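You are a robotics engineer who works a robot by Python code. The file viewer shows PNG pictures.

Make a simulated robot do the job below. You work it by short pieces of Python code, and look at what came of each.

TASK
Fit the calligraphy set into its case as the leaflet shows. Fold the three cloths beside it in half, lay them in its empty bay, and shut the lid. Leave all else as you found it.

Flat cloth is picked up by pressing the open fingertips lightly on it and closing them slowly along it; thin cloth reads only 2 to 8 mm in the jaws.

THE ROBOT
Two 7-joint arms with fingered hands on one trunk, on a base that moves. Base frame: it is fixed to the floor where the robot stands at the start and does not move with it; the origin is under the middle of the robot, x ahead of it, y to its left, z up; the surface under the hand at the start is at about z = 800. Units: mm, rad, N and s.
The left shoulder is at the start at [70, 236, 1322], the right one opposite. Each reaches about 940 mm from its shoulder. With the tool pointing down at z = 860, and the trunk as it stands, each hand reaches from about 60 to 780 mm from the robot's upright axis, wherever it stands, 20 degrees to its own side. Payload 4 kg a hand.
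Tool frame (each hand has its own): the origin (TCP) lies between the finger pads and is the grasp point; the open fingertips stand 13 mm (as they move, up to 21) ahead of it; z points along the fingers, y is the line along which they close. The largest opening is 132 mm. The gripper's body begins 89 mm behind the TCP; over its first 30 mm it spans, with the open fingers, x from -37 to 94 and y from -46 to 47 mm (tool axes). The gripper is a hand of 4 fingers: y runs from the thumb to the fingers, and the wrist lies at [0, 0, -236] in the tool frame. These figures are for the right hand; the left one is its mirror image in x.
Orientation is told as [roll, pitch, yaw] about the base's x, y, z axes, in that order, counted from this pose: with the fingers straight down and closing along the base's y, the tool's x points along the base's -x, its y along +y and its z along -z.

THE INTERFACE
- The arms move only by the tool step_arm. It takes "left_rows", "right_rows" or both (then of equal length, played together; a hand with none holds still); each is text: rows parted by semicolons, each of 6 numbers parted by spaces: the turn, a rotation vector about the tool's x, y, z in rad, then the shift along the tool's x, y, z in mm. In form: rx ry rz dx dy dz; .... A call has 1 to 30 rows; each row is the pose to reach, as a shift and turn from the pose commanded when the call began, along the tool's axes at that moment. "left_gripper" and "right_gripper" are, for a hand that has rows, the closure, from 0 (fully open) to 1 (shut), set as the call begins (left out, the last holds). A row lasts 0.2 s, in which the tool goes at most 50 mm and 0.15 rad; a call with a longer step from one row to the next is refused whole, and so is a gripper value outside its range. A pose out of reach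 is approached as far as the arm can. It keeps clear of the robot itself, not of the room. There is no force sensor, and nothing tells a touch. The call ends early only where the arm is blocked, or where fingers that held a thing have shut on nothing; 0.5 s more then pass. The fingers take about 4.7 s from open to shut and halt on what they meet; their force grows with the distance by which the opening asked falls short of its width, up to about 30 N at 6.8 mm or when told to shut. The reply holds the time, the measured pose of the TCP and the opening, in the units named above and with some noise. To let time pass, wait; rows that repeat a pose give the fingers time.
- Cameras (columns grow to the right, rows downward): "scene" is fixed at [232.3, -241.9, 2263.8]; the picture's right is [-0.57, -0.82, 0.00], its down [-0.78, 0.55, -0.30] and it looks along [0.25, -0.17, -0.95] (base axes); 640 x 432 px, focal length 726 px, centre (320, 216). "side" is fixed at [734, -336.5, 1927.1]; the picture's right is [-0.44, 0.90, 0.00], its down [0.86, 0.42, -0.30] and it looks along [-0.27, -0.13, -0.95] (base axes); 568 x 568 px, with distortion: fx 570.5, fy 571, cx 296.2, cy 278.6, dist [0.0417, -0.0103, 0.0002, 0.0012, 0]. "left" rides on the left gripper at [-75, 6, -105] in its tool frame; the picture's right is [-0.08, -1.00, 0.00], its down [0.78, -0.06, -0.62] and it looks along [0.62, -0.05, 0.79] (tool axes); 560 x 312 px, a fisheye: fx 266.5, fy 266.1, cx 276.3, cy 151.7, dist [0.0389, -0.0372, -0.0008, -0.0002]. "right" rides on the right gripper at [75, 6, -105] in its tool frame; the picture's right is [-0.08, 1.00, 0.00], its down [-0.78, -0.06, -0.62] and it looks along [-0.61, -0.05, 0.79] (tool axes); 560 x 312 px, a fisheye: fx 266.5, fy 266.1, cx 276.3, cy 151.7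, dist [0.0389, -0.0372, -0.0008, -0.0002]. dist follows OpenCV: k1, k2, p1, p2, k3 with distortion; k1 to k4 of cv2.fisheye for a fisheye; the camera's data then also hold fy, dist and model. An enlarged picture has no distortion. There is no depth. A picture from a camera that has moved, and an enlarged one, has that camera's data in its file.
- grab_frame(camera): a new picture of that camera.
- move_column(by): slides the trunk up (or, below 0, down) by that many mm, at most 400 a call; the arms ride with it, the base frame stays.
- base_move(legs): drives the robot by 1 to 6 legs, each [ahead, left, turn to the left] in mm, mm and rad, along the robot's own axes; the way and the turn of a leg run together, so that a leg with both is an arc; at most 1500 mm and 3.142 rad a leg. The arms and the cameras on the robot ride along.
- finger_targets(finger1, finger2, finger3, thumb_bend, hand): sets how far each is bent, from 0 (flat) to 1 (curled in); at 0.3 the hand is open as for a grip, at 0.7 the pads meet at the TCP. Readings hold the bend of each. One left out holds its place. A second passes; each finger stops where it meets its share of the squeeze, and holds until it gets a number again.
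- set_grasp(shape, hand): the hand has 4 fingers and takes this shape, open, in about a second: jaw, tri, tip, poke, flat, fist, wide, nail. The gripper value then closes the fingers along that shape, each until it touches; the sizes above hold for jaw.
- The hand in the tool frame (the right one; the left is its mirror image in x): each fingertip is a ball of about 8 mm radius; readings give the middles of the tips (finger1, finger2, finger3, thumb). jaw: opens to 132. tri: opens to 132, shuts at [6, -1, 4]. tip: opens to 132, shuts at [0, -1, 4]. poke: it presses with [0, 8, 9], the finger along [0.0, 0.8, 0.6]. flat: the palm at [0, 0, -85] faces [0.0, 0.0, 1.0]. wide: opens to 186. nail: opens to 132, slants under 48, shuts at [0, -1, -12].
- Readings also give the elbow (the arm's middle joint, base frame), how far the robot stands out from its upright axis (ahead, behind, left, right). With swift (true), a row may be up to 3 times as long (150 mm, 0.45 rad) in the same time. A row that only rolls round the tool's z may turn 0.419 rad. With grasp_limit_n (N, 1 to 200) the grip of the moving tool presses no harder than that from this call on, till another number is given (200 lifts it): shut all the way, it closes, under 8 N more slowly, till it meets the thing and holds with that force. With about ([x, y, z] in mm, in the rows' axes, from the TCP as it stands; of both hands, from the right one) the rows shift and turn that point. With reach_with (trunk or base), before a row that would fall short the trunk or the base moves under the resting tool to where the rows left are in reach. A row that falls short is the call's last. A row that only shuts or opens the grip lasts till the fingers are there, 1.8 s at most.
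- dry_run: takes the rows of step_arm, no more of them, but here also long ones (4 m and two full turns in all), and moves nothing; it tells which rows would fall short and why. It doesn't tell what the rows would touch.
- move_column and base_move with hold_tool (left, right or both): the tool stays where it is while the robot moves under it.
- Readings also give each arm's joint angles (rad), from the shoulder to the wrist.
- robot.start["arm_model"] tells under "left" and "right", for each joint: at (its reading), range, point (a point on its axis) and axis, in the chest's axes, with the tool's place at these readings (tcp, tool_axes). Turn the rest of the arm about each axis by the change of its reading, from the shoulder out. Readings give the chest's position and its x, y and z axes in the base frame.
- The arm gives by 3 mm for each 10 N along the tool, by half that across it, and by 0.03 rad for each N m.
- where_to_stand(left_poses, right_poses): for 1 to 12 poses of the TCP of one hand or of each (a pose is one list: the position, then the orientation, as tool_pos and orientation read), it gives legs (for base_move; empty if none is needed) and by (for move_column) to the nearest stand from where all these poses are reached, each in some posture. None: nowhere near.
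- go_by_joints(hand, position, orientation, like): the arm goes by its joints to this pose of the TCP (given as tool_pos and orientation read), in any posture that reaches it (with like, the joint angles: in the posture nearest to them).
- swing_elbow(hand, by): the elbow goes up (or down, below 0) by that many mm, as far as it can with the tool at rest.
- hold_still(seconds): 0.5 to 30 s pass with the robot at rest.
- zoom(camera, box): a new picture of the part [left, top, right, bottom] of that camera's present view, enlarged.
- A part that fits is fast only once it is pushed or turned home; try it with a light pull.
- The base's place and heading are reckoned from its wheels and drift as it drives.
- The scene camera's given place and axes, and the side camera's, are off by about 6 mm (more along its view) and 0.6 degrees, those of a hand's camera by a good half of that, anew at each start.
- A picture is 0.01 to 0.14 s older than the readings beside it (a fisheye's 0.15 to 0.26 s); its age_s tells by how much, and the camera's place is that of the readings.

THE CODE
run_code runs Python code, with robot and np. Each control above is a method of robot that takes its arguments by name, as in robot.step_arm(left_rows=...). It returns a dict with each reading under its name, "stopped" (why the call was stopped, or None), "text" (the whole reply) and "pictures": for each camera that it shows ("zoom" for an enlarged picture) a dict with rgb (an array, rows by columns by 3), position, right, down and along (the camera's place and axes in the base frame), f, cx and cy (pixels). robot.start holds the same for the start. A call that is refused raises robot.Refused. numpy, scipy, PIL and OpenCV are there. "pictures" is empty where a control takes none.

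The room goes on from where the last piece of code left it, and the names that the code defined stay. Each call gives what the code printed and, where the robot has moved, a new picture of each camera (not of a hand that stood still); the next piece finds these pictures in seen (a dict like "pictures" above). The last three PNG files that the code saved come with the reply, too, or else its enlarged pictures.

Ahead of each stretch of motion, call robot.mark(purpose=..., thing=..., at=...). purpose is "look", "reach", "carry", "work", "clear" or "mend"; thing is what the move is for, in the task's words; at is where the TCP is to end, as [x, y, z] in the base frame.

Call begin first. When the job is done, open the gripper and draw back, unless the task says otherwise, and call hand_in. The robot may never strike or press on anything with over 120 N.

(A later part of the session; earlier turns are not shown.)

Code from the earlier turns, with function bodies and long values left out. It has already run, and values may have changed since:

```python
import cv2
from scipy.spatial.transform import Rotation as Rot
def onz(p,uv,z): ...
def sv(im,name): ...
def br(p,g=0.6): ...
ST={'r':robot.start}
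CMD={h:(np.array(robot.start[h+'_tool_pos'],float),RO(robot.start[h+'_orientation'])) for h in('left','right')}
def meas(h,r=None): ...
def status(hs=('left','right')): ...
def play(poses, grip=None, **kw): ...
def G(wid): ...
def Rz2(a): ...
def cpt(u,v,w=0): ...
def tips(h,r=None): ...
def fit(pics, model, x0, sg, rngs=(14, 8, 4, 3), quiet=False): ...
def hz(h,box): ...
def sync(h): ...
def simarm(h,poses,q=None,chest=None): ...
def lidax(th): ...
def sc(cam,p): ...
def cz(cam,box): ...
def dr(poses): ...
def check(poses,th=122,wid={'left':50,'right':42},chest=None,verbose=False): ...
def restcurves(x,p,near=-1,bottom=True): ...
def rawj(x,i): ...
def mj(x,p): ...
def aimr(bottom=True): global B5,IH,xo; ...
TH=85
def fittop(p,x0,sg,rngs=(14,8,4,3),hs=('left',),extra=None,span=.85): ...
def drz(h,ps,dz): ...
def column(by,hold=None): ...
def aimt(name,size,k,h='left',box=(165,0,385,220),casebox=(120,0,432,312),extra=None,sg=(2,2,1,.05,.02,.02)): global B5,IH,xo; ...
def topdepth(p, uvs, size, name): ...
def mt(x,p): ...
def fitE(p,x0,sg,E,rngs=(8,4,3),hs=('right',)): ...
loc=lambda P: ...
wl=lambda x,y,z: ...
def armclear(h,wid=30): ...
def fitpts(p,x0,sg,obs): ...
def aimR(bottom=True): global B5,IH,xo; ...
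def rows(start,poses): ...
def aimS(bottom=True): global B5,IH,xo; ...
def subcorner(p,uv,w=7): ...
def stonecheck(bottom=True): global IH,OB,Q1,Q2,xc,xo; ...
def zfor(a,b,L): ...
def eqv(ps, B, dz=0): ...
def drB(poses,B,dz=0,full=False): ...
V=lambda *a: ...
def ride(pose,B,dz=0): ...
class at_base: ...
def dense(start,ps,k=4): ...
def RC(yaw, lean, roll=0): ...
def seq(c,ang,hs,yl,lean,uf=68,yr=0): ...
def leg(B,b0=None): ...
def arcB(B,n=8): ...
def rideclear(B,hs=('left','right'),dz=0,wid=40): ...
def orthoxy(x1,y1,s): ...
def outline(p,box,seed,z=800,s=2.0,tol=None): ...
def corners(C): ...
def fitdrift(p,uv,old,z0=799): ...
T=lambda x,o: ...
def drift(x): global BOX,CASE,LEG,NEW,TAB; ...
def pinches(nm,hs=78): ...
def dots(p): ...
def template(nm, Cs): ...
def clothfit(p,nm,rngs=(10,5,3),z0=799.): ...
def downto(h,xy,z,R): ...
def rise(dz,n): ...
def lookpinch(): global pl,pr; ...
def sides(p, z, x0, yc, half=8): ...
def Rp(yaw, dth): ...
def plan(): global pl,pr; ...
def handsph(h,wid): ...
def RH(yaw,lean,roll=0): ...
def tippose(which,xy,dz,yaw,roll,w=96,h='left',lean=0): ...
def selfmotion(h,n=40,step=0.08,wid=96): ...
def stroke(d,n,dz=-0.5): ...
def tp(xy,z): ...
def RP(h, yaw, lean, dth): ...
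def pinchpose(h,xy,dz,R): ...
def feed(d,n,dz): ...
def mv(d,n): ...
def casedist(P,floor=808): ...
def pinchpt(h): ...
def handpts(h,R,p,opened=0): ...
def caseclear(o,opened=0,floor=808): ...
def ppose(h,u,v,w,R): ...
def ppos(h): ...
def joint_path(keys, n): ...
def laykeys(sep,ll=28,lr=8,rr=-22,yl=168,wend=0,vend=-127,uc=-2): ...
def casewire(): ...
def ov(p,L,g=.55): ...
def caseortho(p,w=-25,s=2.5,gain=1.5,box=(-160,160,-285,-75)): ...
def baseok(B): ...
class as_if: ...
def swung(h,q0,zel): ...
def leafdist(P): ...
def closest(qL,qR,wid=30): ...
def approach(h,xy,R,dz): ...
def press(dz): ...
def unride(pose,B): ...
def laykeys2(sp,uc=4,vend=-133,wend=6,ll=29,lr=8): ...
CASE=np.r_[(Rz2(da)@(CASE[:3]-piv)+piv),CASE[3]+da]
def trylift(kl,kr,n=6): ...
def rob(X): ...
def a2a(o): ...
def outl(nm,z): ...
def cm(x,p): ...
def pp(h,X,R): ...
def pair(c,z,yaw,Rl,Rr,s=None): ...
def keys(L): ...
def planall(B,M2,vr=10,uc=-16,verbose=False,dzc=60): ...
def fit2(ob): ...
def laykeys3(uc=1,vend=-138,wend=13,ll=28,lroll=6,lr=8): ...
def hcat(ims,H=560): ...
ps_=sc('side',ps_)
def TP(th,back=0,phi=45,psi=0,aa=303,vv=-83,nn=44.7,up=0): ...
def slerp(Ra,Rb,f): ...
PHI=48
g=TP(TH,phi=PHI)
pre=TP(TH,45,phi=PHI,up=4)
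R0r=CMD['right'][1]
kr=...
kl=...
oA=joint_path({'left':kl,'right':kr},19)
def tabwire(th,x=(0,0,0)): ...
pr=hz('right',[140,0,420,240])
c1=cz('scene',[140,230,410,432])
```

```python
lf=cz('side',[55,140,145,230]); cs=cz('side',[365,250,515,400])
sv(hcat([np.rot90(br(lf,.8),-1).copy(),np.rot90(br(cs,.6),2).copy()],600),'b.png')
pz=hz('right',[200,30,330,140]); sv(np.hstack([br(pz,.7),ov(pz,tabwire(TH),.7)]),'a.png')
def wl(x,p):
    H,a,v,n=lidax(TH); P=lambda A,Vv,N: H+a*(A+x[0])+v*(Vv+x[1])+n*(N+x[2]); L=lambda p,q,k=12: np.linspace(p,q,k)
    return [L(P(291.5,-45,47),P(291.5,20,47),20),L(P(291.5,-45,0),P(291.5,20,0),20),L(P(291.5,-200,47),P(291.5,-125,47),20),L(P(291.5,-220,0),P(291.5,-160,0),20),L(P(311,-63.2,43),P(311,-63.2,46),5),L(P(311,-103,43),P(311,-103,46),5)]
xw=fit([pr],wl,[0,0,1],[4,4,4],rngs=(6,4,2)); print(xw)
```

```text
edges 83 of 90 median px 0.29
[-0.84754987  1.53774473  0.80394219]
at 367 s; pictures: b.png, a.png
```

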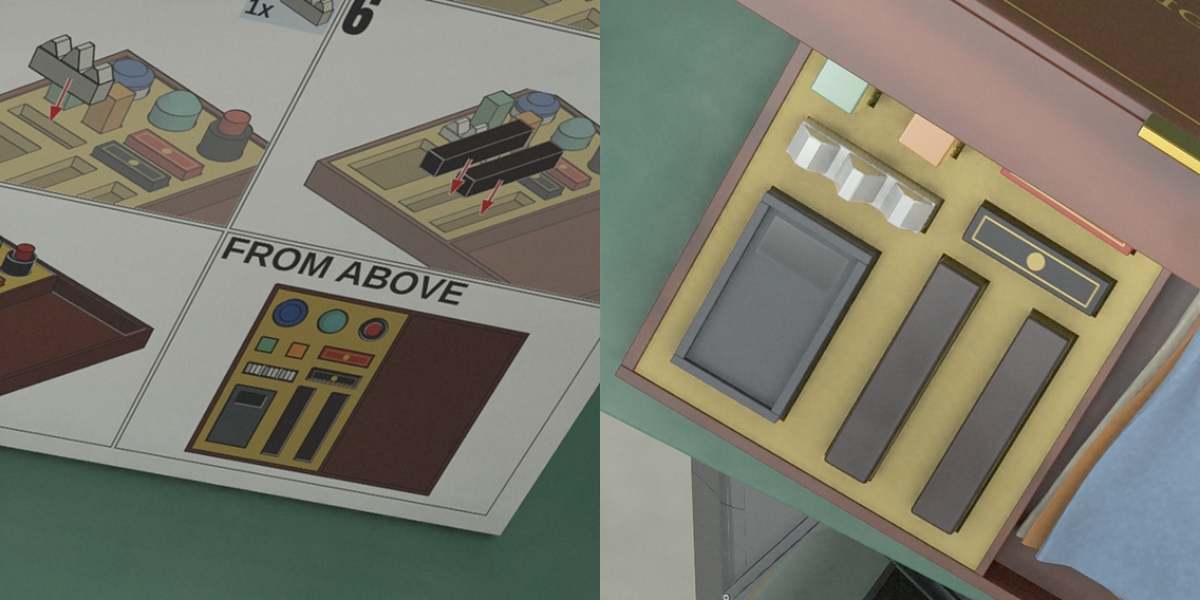

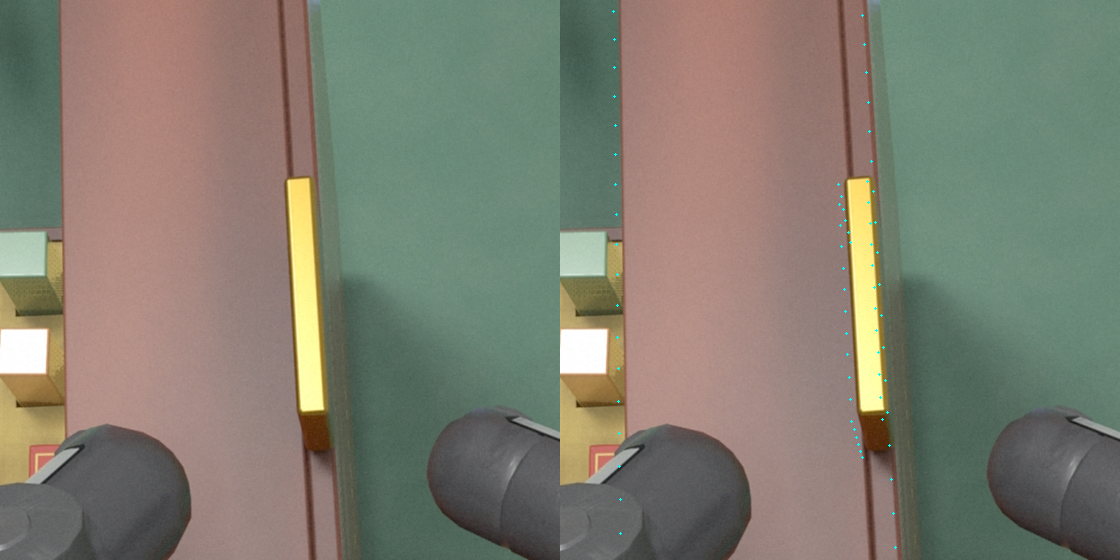

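```python
sync('right')
def TQ(th,back=0,up=0): return TP(th,back,phi=PHI,aa=302.3,vv=-82,nn=45.5,up=up)
o={'right':[TQ(TH,b,u) for b,u in((38,4),(27,4),(16,3),(7,1.5),(2,0.5),(0,0))]}
robot.mark(purpose='reach',thing="the lid's handle",at=[float(v) for v in o['right'][-1][0].round()])
play(o); status(('right',))
H,a_,v_,n_=lidax(TH); Ml=np.stack([a_,v_,n_],1); print(((tips('right')-H)@Ml).round(1))
pz=hz('right',[180,50,360,200]); sz=cz('side',[325,315,405,395]); sv(hcat([br(pz,.7),br(sz,.7)]),'a.png')
```

```text
right [ 570.1 -311.6 1142.1] [  7.3  48.3 -91.3] w 29.6 err [ 0.3 -0.1  0.9] [ 0.5  0.1 -0.3] elbow [297.9, -724.0, 1383.9] q [1.429, 0.316, -1.609, 1.564, -0.74, 0.288, 2.564]
t 368.6 chest [46.9, -277.5, 1433.3] base [40.1, -276.3, -0.394] stopped None
[[ 330.4  -79.5  148.5]
 [ 303.2  -81.7   69.9]
 [ 297.8 -111.5  150.3]
 [ 303.6  -82.3   22.3]]
at 369 s; pictures: scene, right, side, a.png
```

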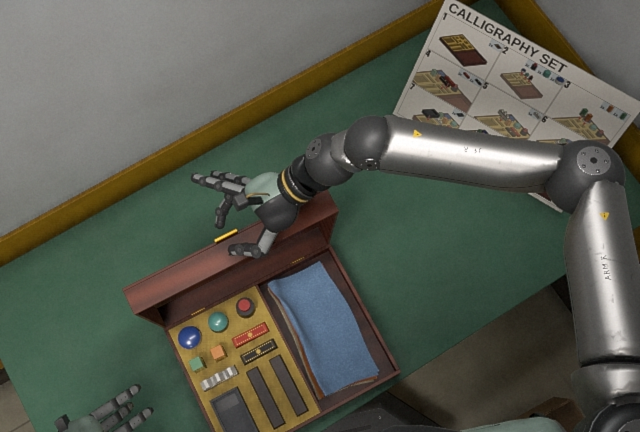

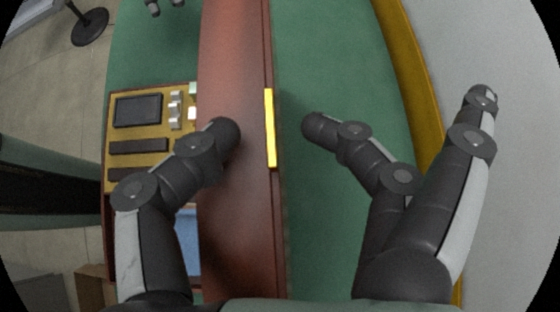

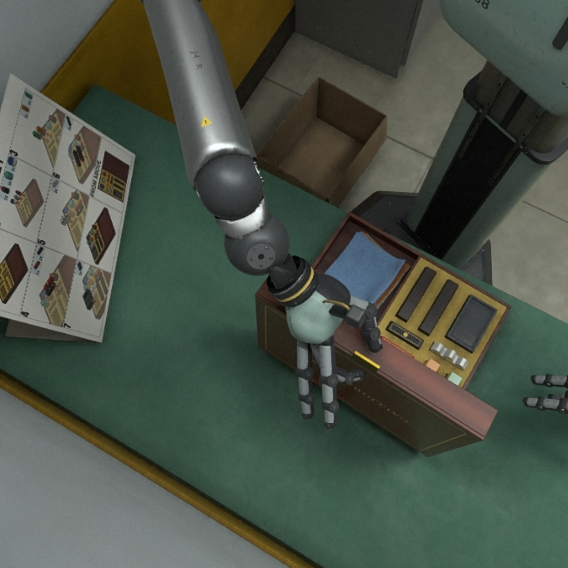

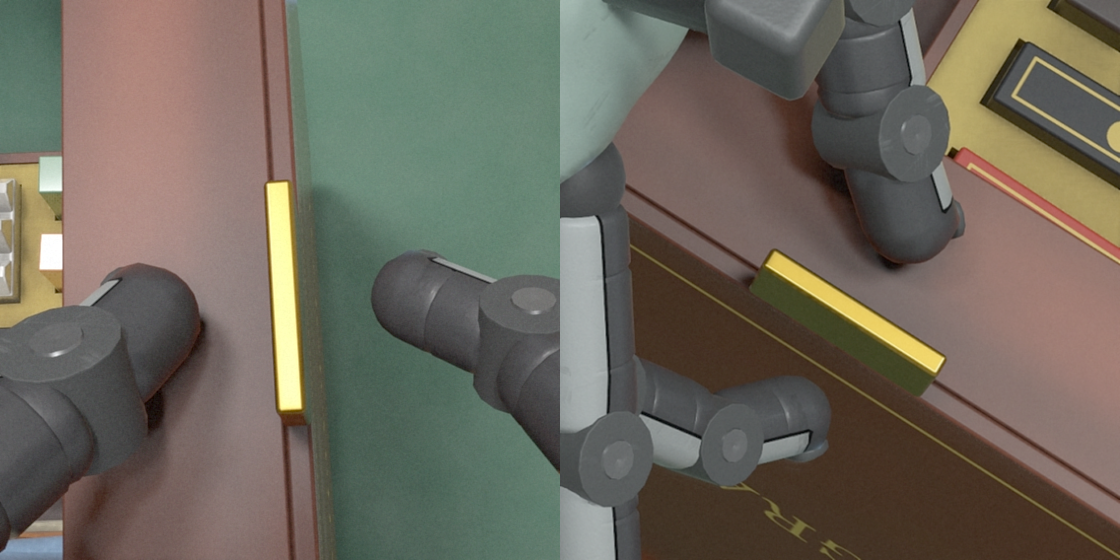

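```python
robot.mark(purpose='work',thing='lid (shut it by its handle)',at=[float(v) for v in TQ(0)[0].round()])
play({'right':[(CMD['right'][0]-a_*0.5,CMD['right'][1])]},{'right':1.0},grasp_limit_n=12); status(('right',))
print(((tips('right')-H)@Ml).round(1),ST['r']['right_fingertips'])
pz=hz('right',[180,50,360,200]); sz=cz('side',[325,315,405,395]); sv(hcat([br(pz,.7),br(sz,.7)]),'a.png')
```

```text
right [ 569.8 -311.1 1141.4] [  7.3  48.3 -91.3] w 4.7 err [0.  0.4 0.7] [ 0.5  0.1 -0.3] elbow [297.9, -724.0, 1383.9] q [1.428, 0.316, -1.609, 1.566, -0.738, 0.286, 2.562]
t 371.2 chest [47.2, -277.2, 1433.3] base [40.1, -276.3, -0.394] stopped None
[[320.2 -68.1 126.4]
 [303.5 -82.4  57.9]
 [286.1 -99.7 130.3]
 [303.8 -83.7  39.6]] [[22.7, 79.7, 3.1], [0.2, 11.4, 3.2], [-23.8, 83.9, 2.0], [-0.5, -6.9, 2.0]]
at 371 s; pictures: scene, right, side, a.png
```

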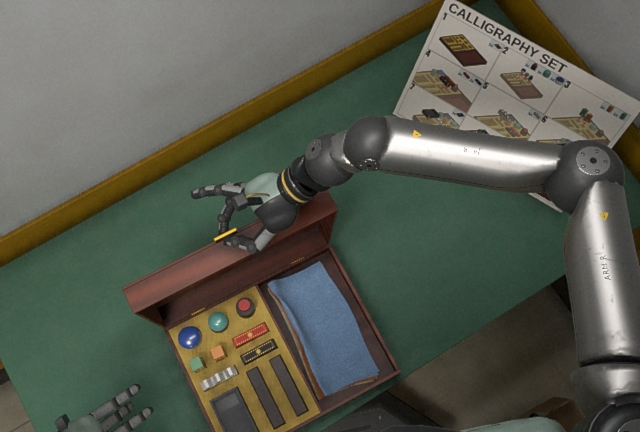

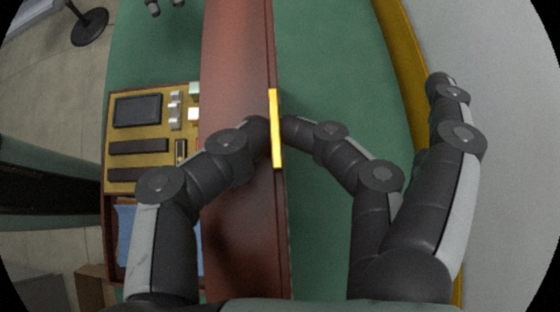

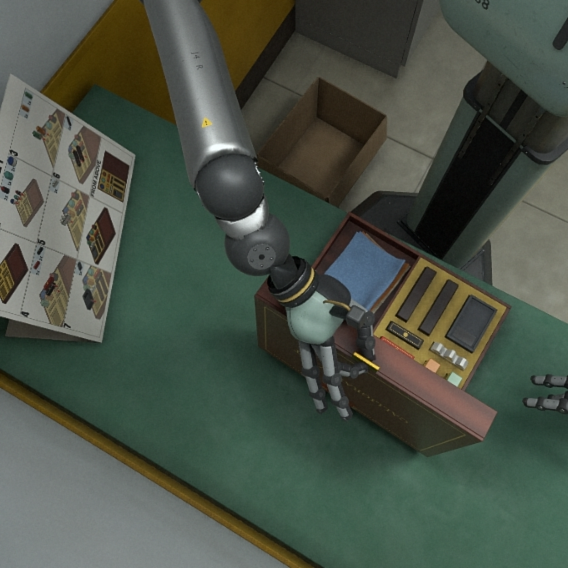

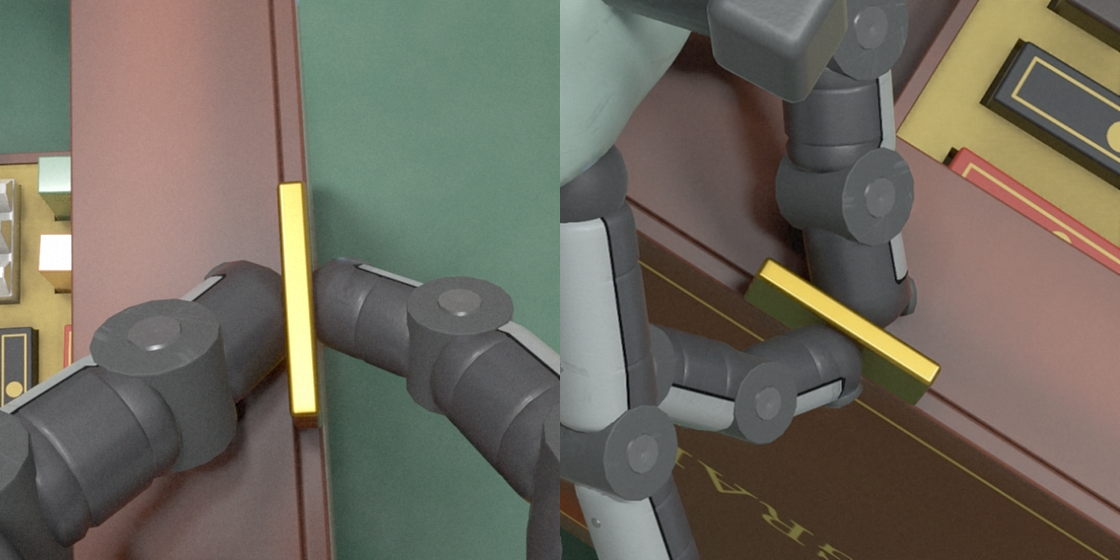

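```python
TH=85.5; sync('right'); G0=(CMD['right'][0].copy(),CMD['right'][1].copy()); TH0=TH
def arcpose(t):
    H,a,v,n=lidax(TH0); Q=Rot.from_rotvec(v*np.radians(t-TH0)).as_matrix(); return (H+Q@(G0[0]-H),Q@G0[1])
def inlid(th):
    H,a,v,n=lidax(th); return ((tips('right')[[1,3]].mean(0)-H)@np.stack([a,v,n],1)).round(1)
print(inlid(TH))
w=np.r_[.3,.6,.9,np.ones(9),.8,.4]; ths=TH-(TH-40)*np.cumsum(w)/w.sum()
o={'right':[arcpose(t) for t in ths]}
dr({'right':o['right']+[arcpose(t) for t in np.linspace(36,0,10)]})
play(o); TH=40.; status(('right',)); print(inlid(TH),ST['r']['right_fingertips'])
pz=hz('right',[180,50,360,200]); sz=cz('side',[260,180,540,460]); sv(hcat([br(pz,.7),ov(sz,casewire(),.7)]),'a.png')
```

```text
[304.1 -83.1  46. ]
every row is in reach
right [ 345.3 -284.3 1064.2] [ 61.2  28.5 -56.6] w 4.7 err [-0.1  1.7  1.1] [ 0.3  0.1 -0.9] elbow [109.1, -785.0, 1222.0] q [0.759, 0.719, -1.93, 2.335, 0.333, -0.553, 1.122]
t 374.5 chest [45.9, -277.0, 1433.2] base [40.1, -276.3, -0.394] stopped None
[304.7 -81.4  46.5] [[23.5, 77.7, 2.4], [-0.1, 11.0, 3.5], [-22.4, 77.8, 4.4], [-0.5, -6.9, 2.0]]
at 375 s; pictures: scene, right, side, a.png
```

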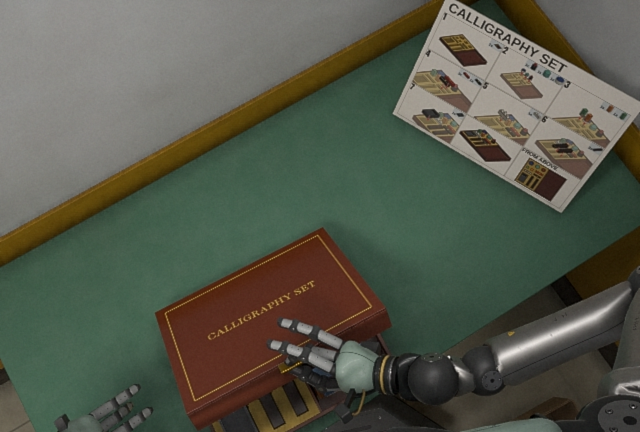

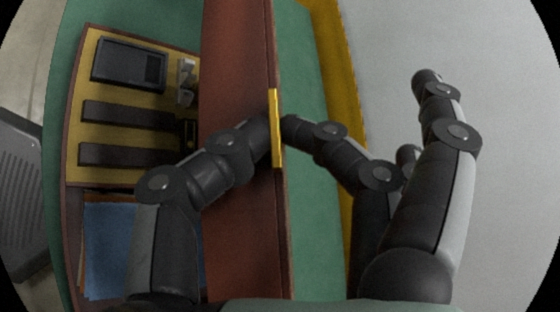

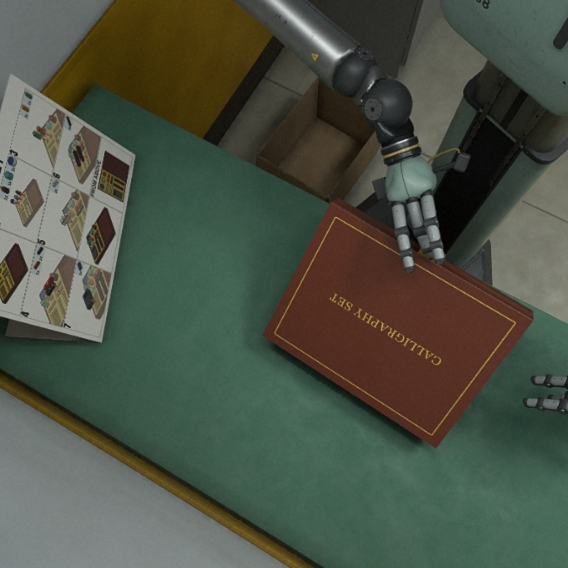

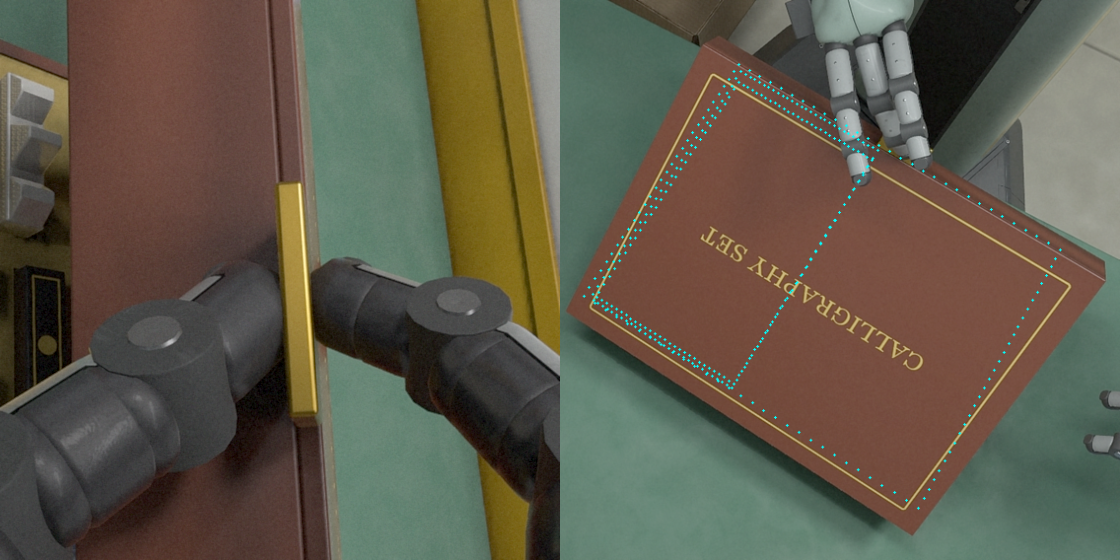

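```python
w=np.r_[.4,.8,np.ones(7),.8,.55,.3]; ths=TH-(TH-1.5)*np.cumsum(w)/w.sum()
o={'right':[arcpose(t) for t in ths]}
play(o); TH=1.5; status(('right',)); print(inlid(TH),ST['r']['right_fingertips'])
pz=hz('right',[120,0,380,220]); sz=cz('side',[260,180,540,460]); sv(hcat([br(pz,.6),ov(sz,casewire()[:4],.7)]),'a.png')
```

```text
right [ 248.9 -272.5  887.5] [ 89.3   1.1 -49.4] w 3.1 err [1.4 2.6 2.8] [ 0.3  0.3 -1. ] elbow [9.0, -664.1, 1115.1] q [0.187, 0.475, -2.018, 1.421, 0.983, 0.417, 0.534]
t 377.2 chest [45.6, -277.2, 1433.2] base [40.1, -276.3, -0.394] stopped None
[302.2 -79.1  48. ] [[23.5, 77.7, 2.4], [0.0, 10.3, 5.4], [-22.4, 77.8, 4.4], [0.1, -7.5, 2.8]]
at 377 s; pictures: scene, right, side, a.png
```

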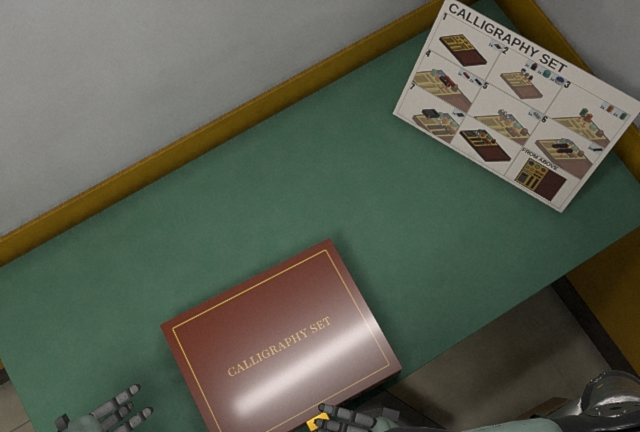

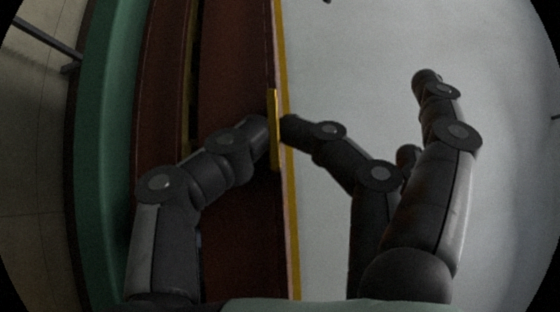

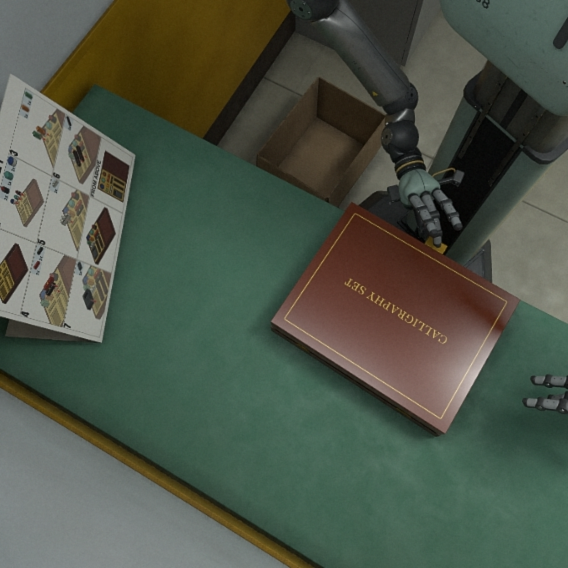

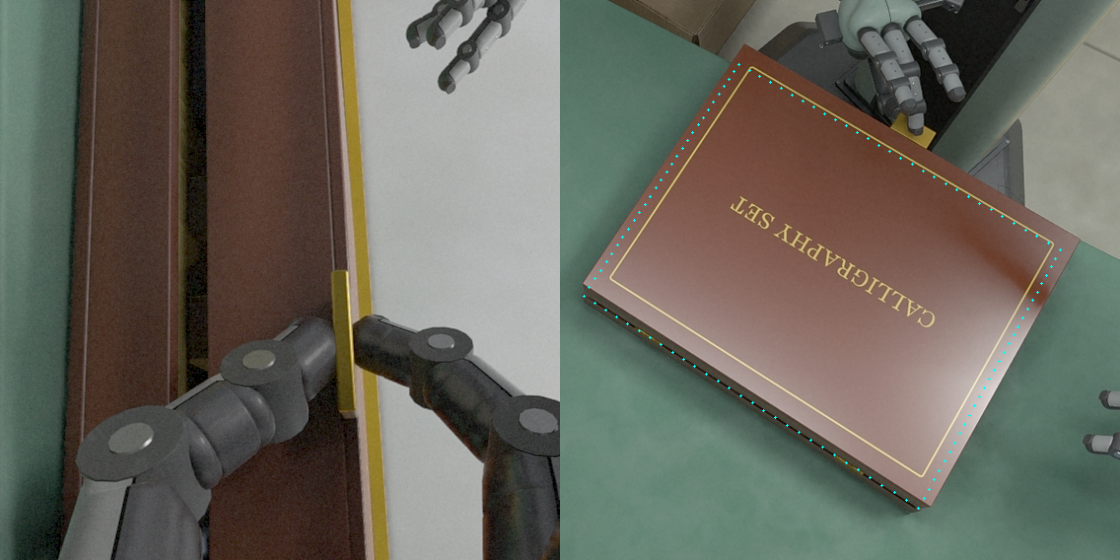

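```python
z0=meas('right')[0][2]
o={'right':[(arcpose(t)[0],arcpose(t)[1]) for t in (0.6,-0.2,-0.6)]}
print([round(p[2]-CMD['right'][0][2],1) for p,_ in o['right']])
play(o); TH=0.; status(('right',)); print('down',z0-meas('right')[0][2],inlid(TH),ST['r']['right_fingertips'])
pz=hz('right',[120,0,380,220]); pz2=hz('right',[160,20,260,120]); sv(hcat([br(pz,.6),br(pz2,.5)]),'a.png')
```

```text
[np.float64(-4.8), np.float64(-9.1), np.float64(-11.2)]
right [ 247.2 -272.1  878.2] [ 90.9  -0.7 -49.3] w 2.6 err [1.3 2.8 4.7] [ 0.2  0.  -0.9] elbow [5.1, -650.9, 1109.0] q [0.157, 0.442, -1.997, 1.332, 1.005, 0.478, 0.546]
t 378.1 chest [45.0, -277.7, 1433.3] base [40.1, -276.3, -0.394] stopped None
down 9.299999999999955 [302.7 -79.1  47.9] [[23.5, 77.7, 2.4], [0.1, 10.9, 4.7], [-22.4, 77.8, 4.4], [-0.1, -5.7, 3.2]]
at 378 s; pictures: scene, right, side, a.png
```

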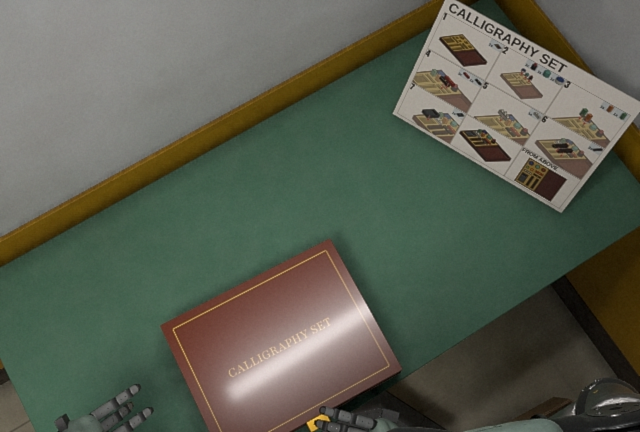

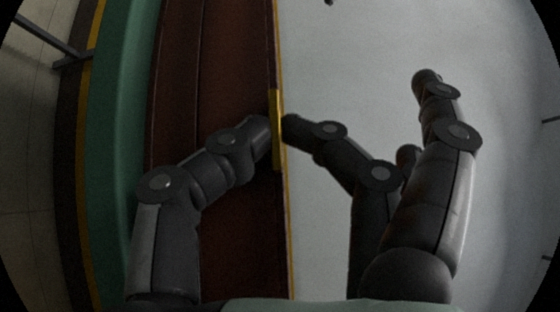

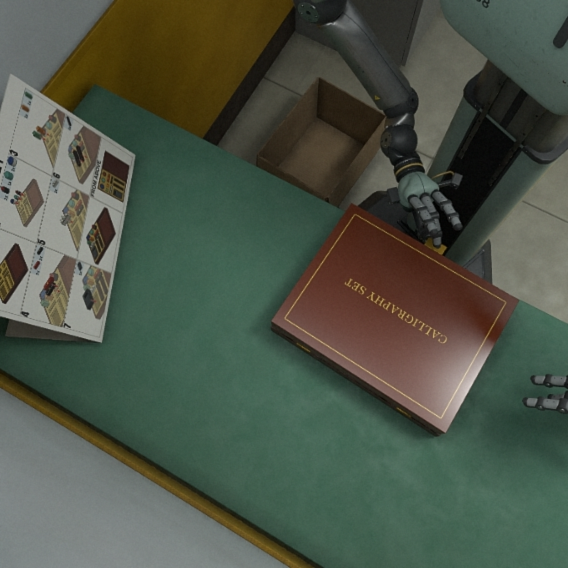

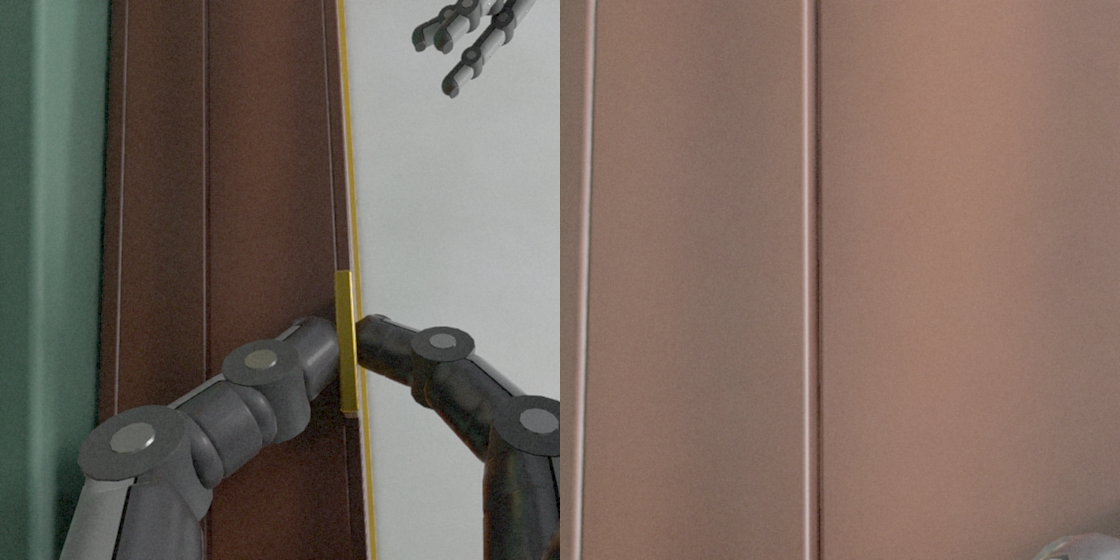

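```python
p0,Rr_=CMD['right']; zh=Rr_[:,2].copy(); zh[2]=0; zh/=np.linalg.norm(zh); vv_=Rz2(CASE[3])@V(0,1,0)
Rend=Rr_@Rot.from_euler('x',12,degrees=True).as_matrix()
if Rend[2,2]>Rr_[2,2]: Rend=Rr_@Rot.from_euler('x',-12,degrees=True).as_matrix()
ps=[(p0+V(0,0,1.5),Rr_),(p0+V(0,0,2),Rr_),(p0+V(0,0,2)-zh*2,Rr_),(p0+V(0,0,2)-zh*10,Rr_),(p0+V(0,0,3)-zh*25,Rr_),(p0+V(0,0,7)-zh*43,Rr_)]
for f,b,r_,u in((.15,58,6,22),(.35,67,18,46),(.6,72,32,72),(.82,75,44,95),(.95,76,51,108),(1,76,54,113)):
    ps.append((p0+V(0,0,u)-zh*b-vv_*r_,slerp(Rr_,Rend,f)))
o={'right':ps}; dr(o); check(o,0,{'left':132,'right':50},verbose=2)
robot.mark(purpose='clear',thing='lid',at=[float(v) for v in ps[-1][0].round()])
try: play(o,{'right':0.0})
except RuntimeError as e: print(e)
status()
```

```text
every row is in reach
right rows 12 ik err 0.3 lid: arm 82 (row 0) hand 3 (row 0) wall 601 elbow [ -25. -801. 1234.] q [ 0.43  0.99 -2.26  2.08  0.88  0.28  0.27]
 arm [ 82  82  83  88  98 110 122 134 149 167 178 183] 
 hand [ 3  3  4  9 13 18 30 49 61 76 86 90]
arm to arm 283
left [471.   62.9 951.2] [  0.7  16.1 175.8] w 131.6 err [ 2.   0.6 -0.8] [-0.1 -0.1  0. ] elbow [258.1, 256.1, 1439.9] q [1.262, 1.862, -2.119, 2.232, -0.51, -0.508, 0.37]
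right [ 181.8 -374.7  986.7] [ 78.9  -0.5 -49.1] w 132.1 err [-1.3  4.4  0.2] [ 0.3  0.1 -0.7] elbow [-45.0, -798.9, 1230.0] q [0.312, 1.007, -2.138, 2.089, 0.819, 0.286, 0.23]
t 381.6 chest [44.0, -277.7, 1432.6] base [40.1, -276.3, -0.394] stopped None
at 382 s; pictures: scene, right, side
```

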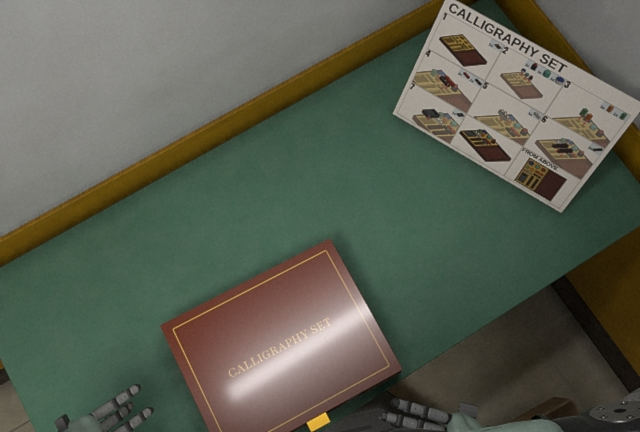

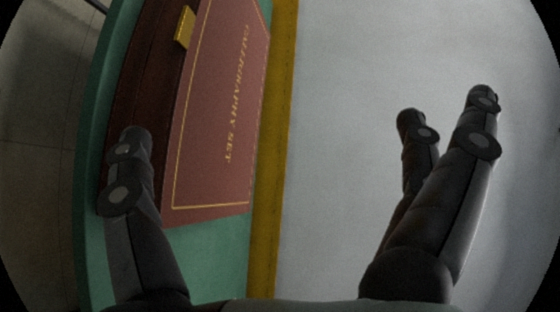

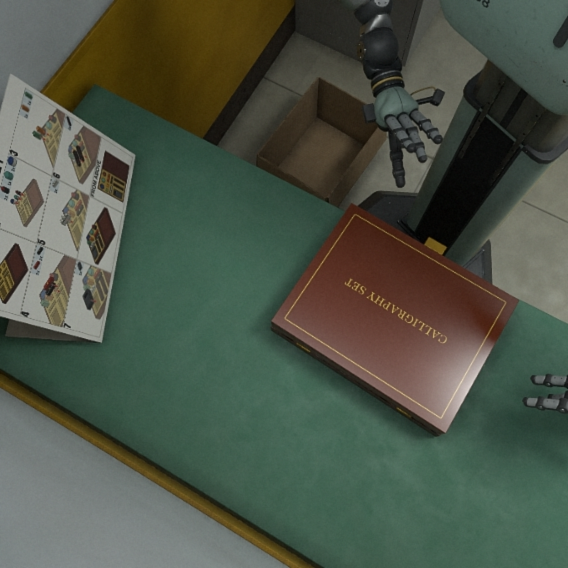

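```python
pz=hz('right',[90,0,230,130]); pl=hz('left',[0,0,180,180]); sv(hcat([br(pz,.5),br(pl,.55)]),'a.png')
s0=robot.start['pictures']; 
n1=robot.grab_frame(camera='side')['pictures']['side']['rgb']; n2=robot.grab_frame(camera='scene')['pictures']['scene']['rgb']
sv(np.vstack([cv2.resize(np.hstack([s0['side']['rgb'],n1]),(1280,640)),np.hstack([s0['scene']['rgb'],n2])]),'b.png')
```

```text
at 382 s; pictures: a.png, b.png
```

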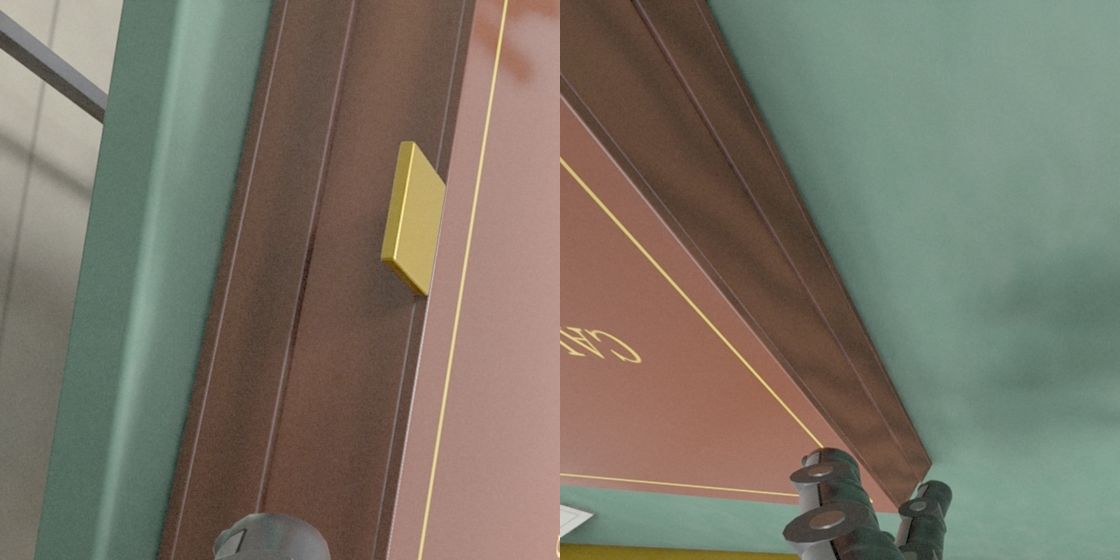

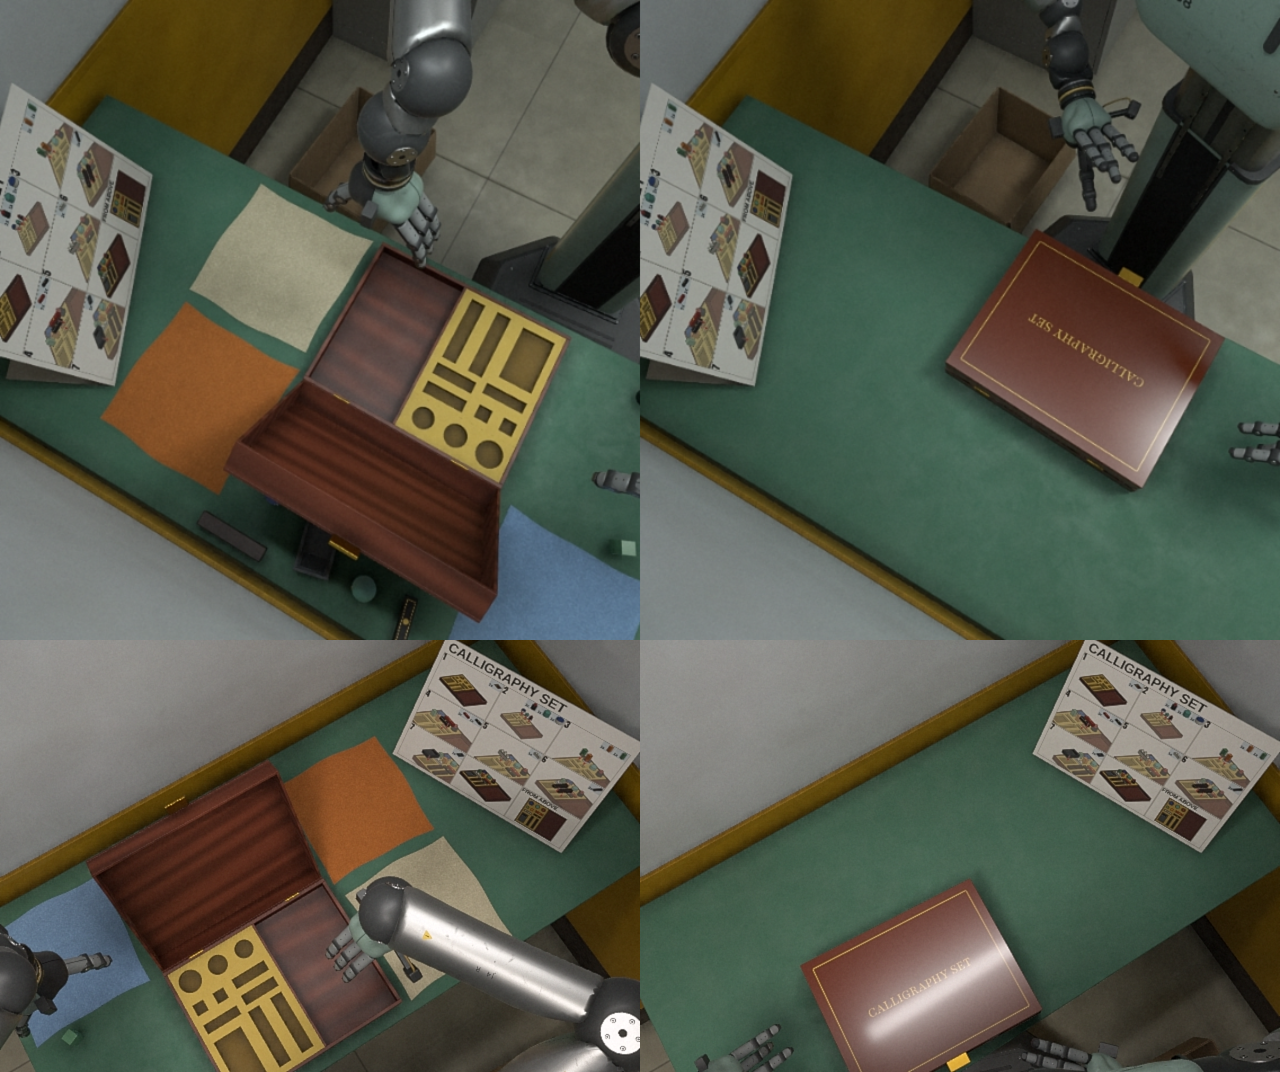

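Request:
hand_in()

```text
Handed in.
```

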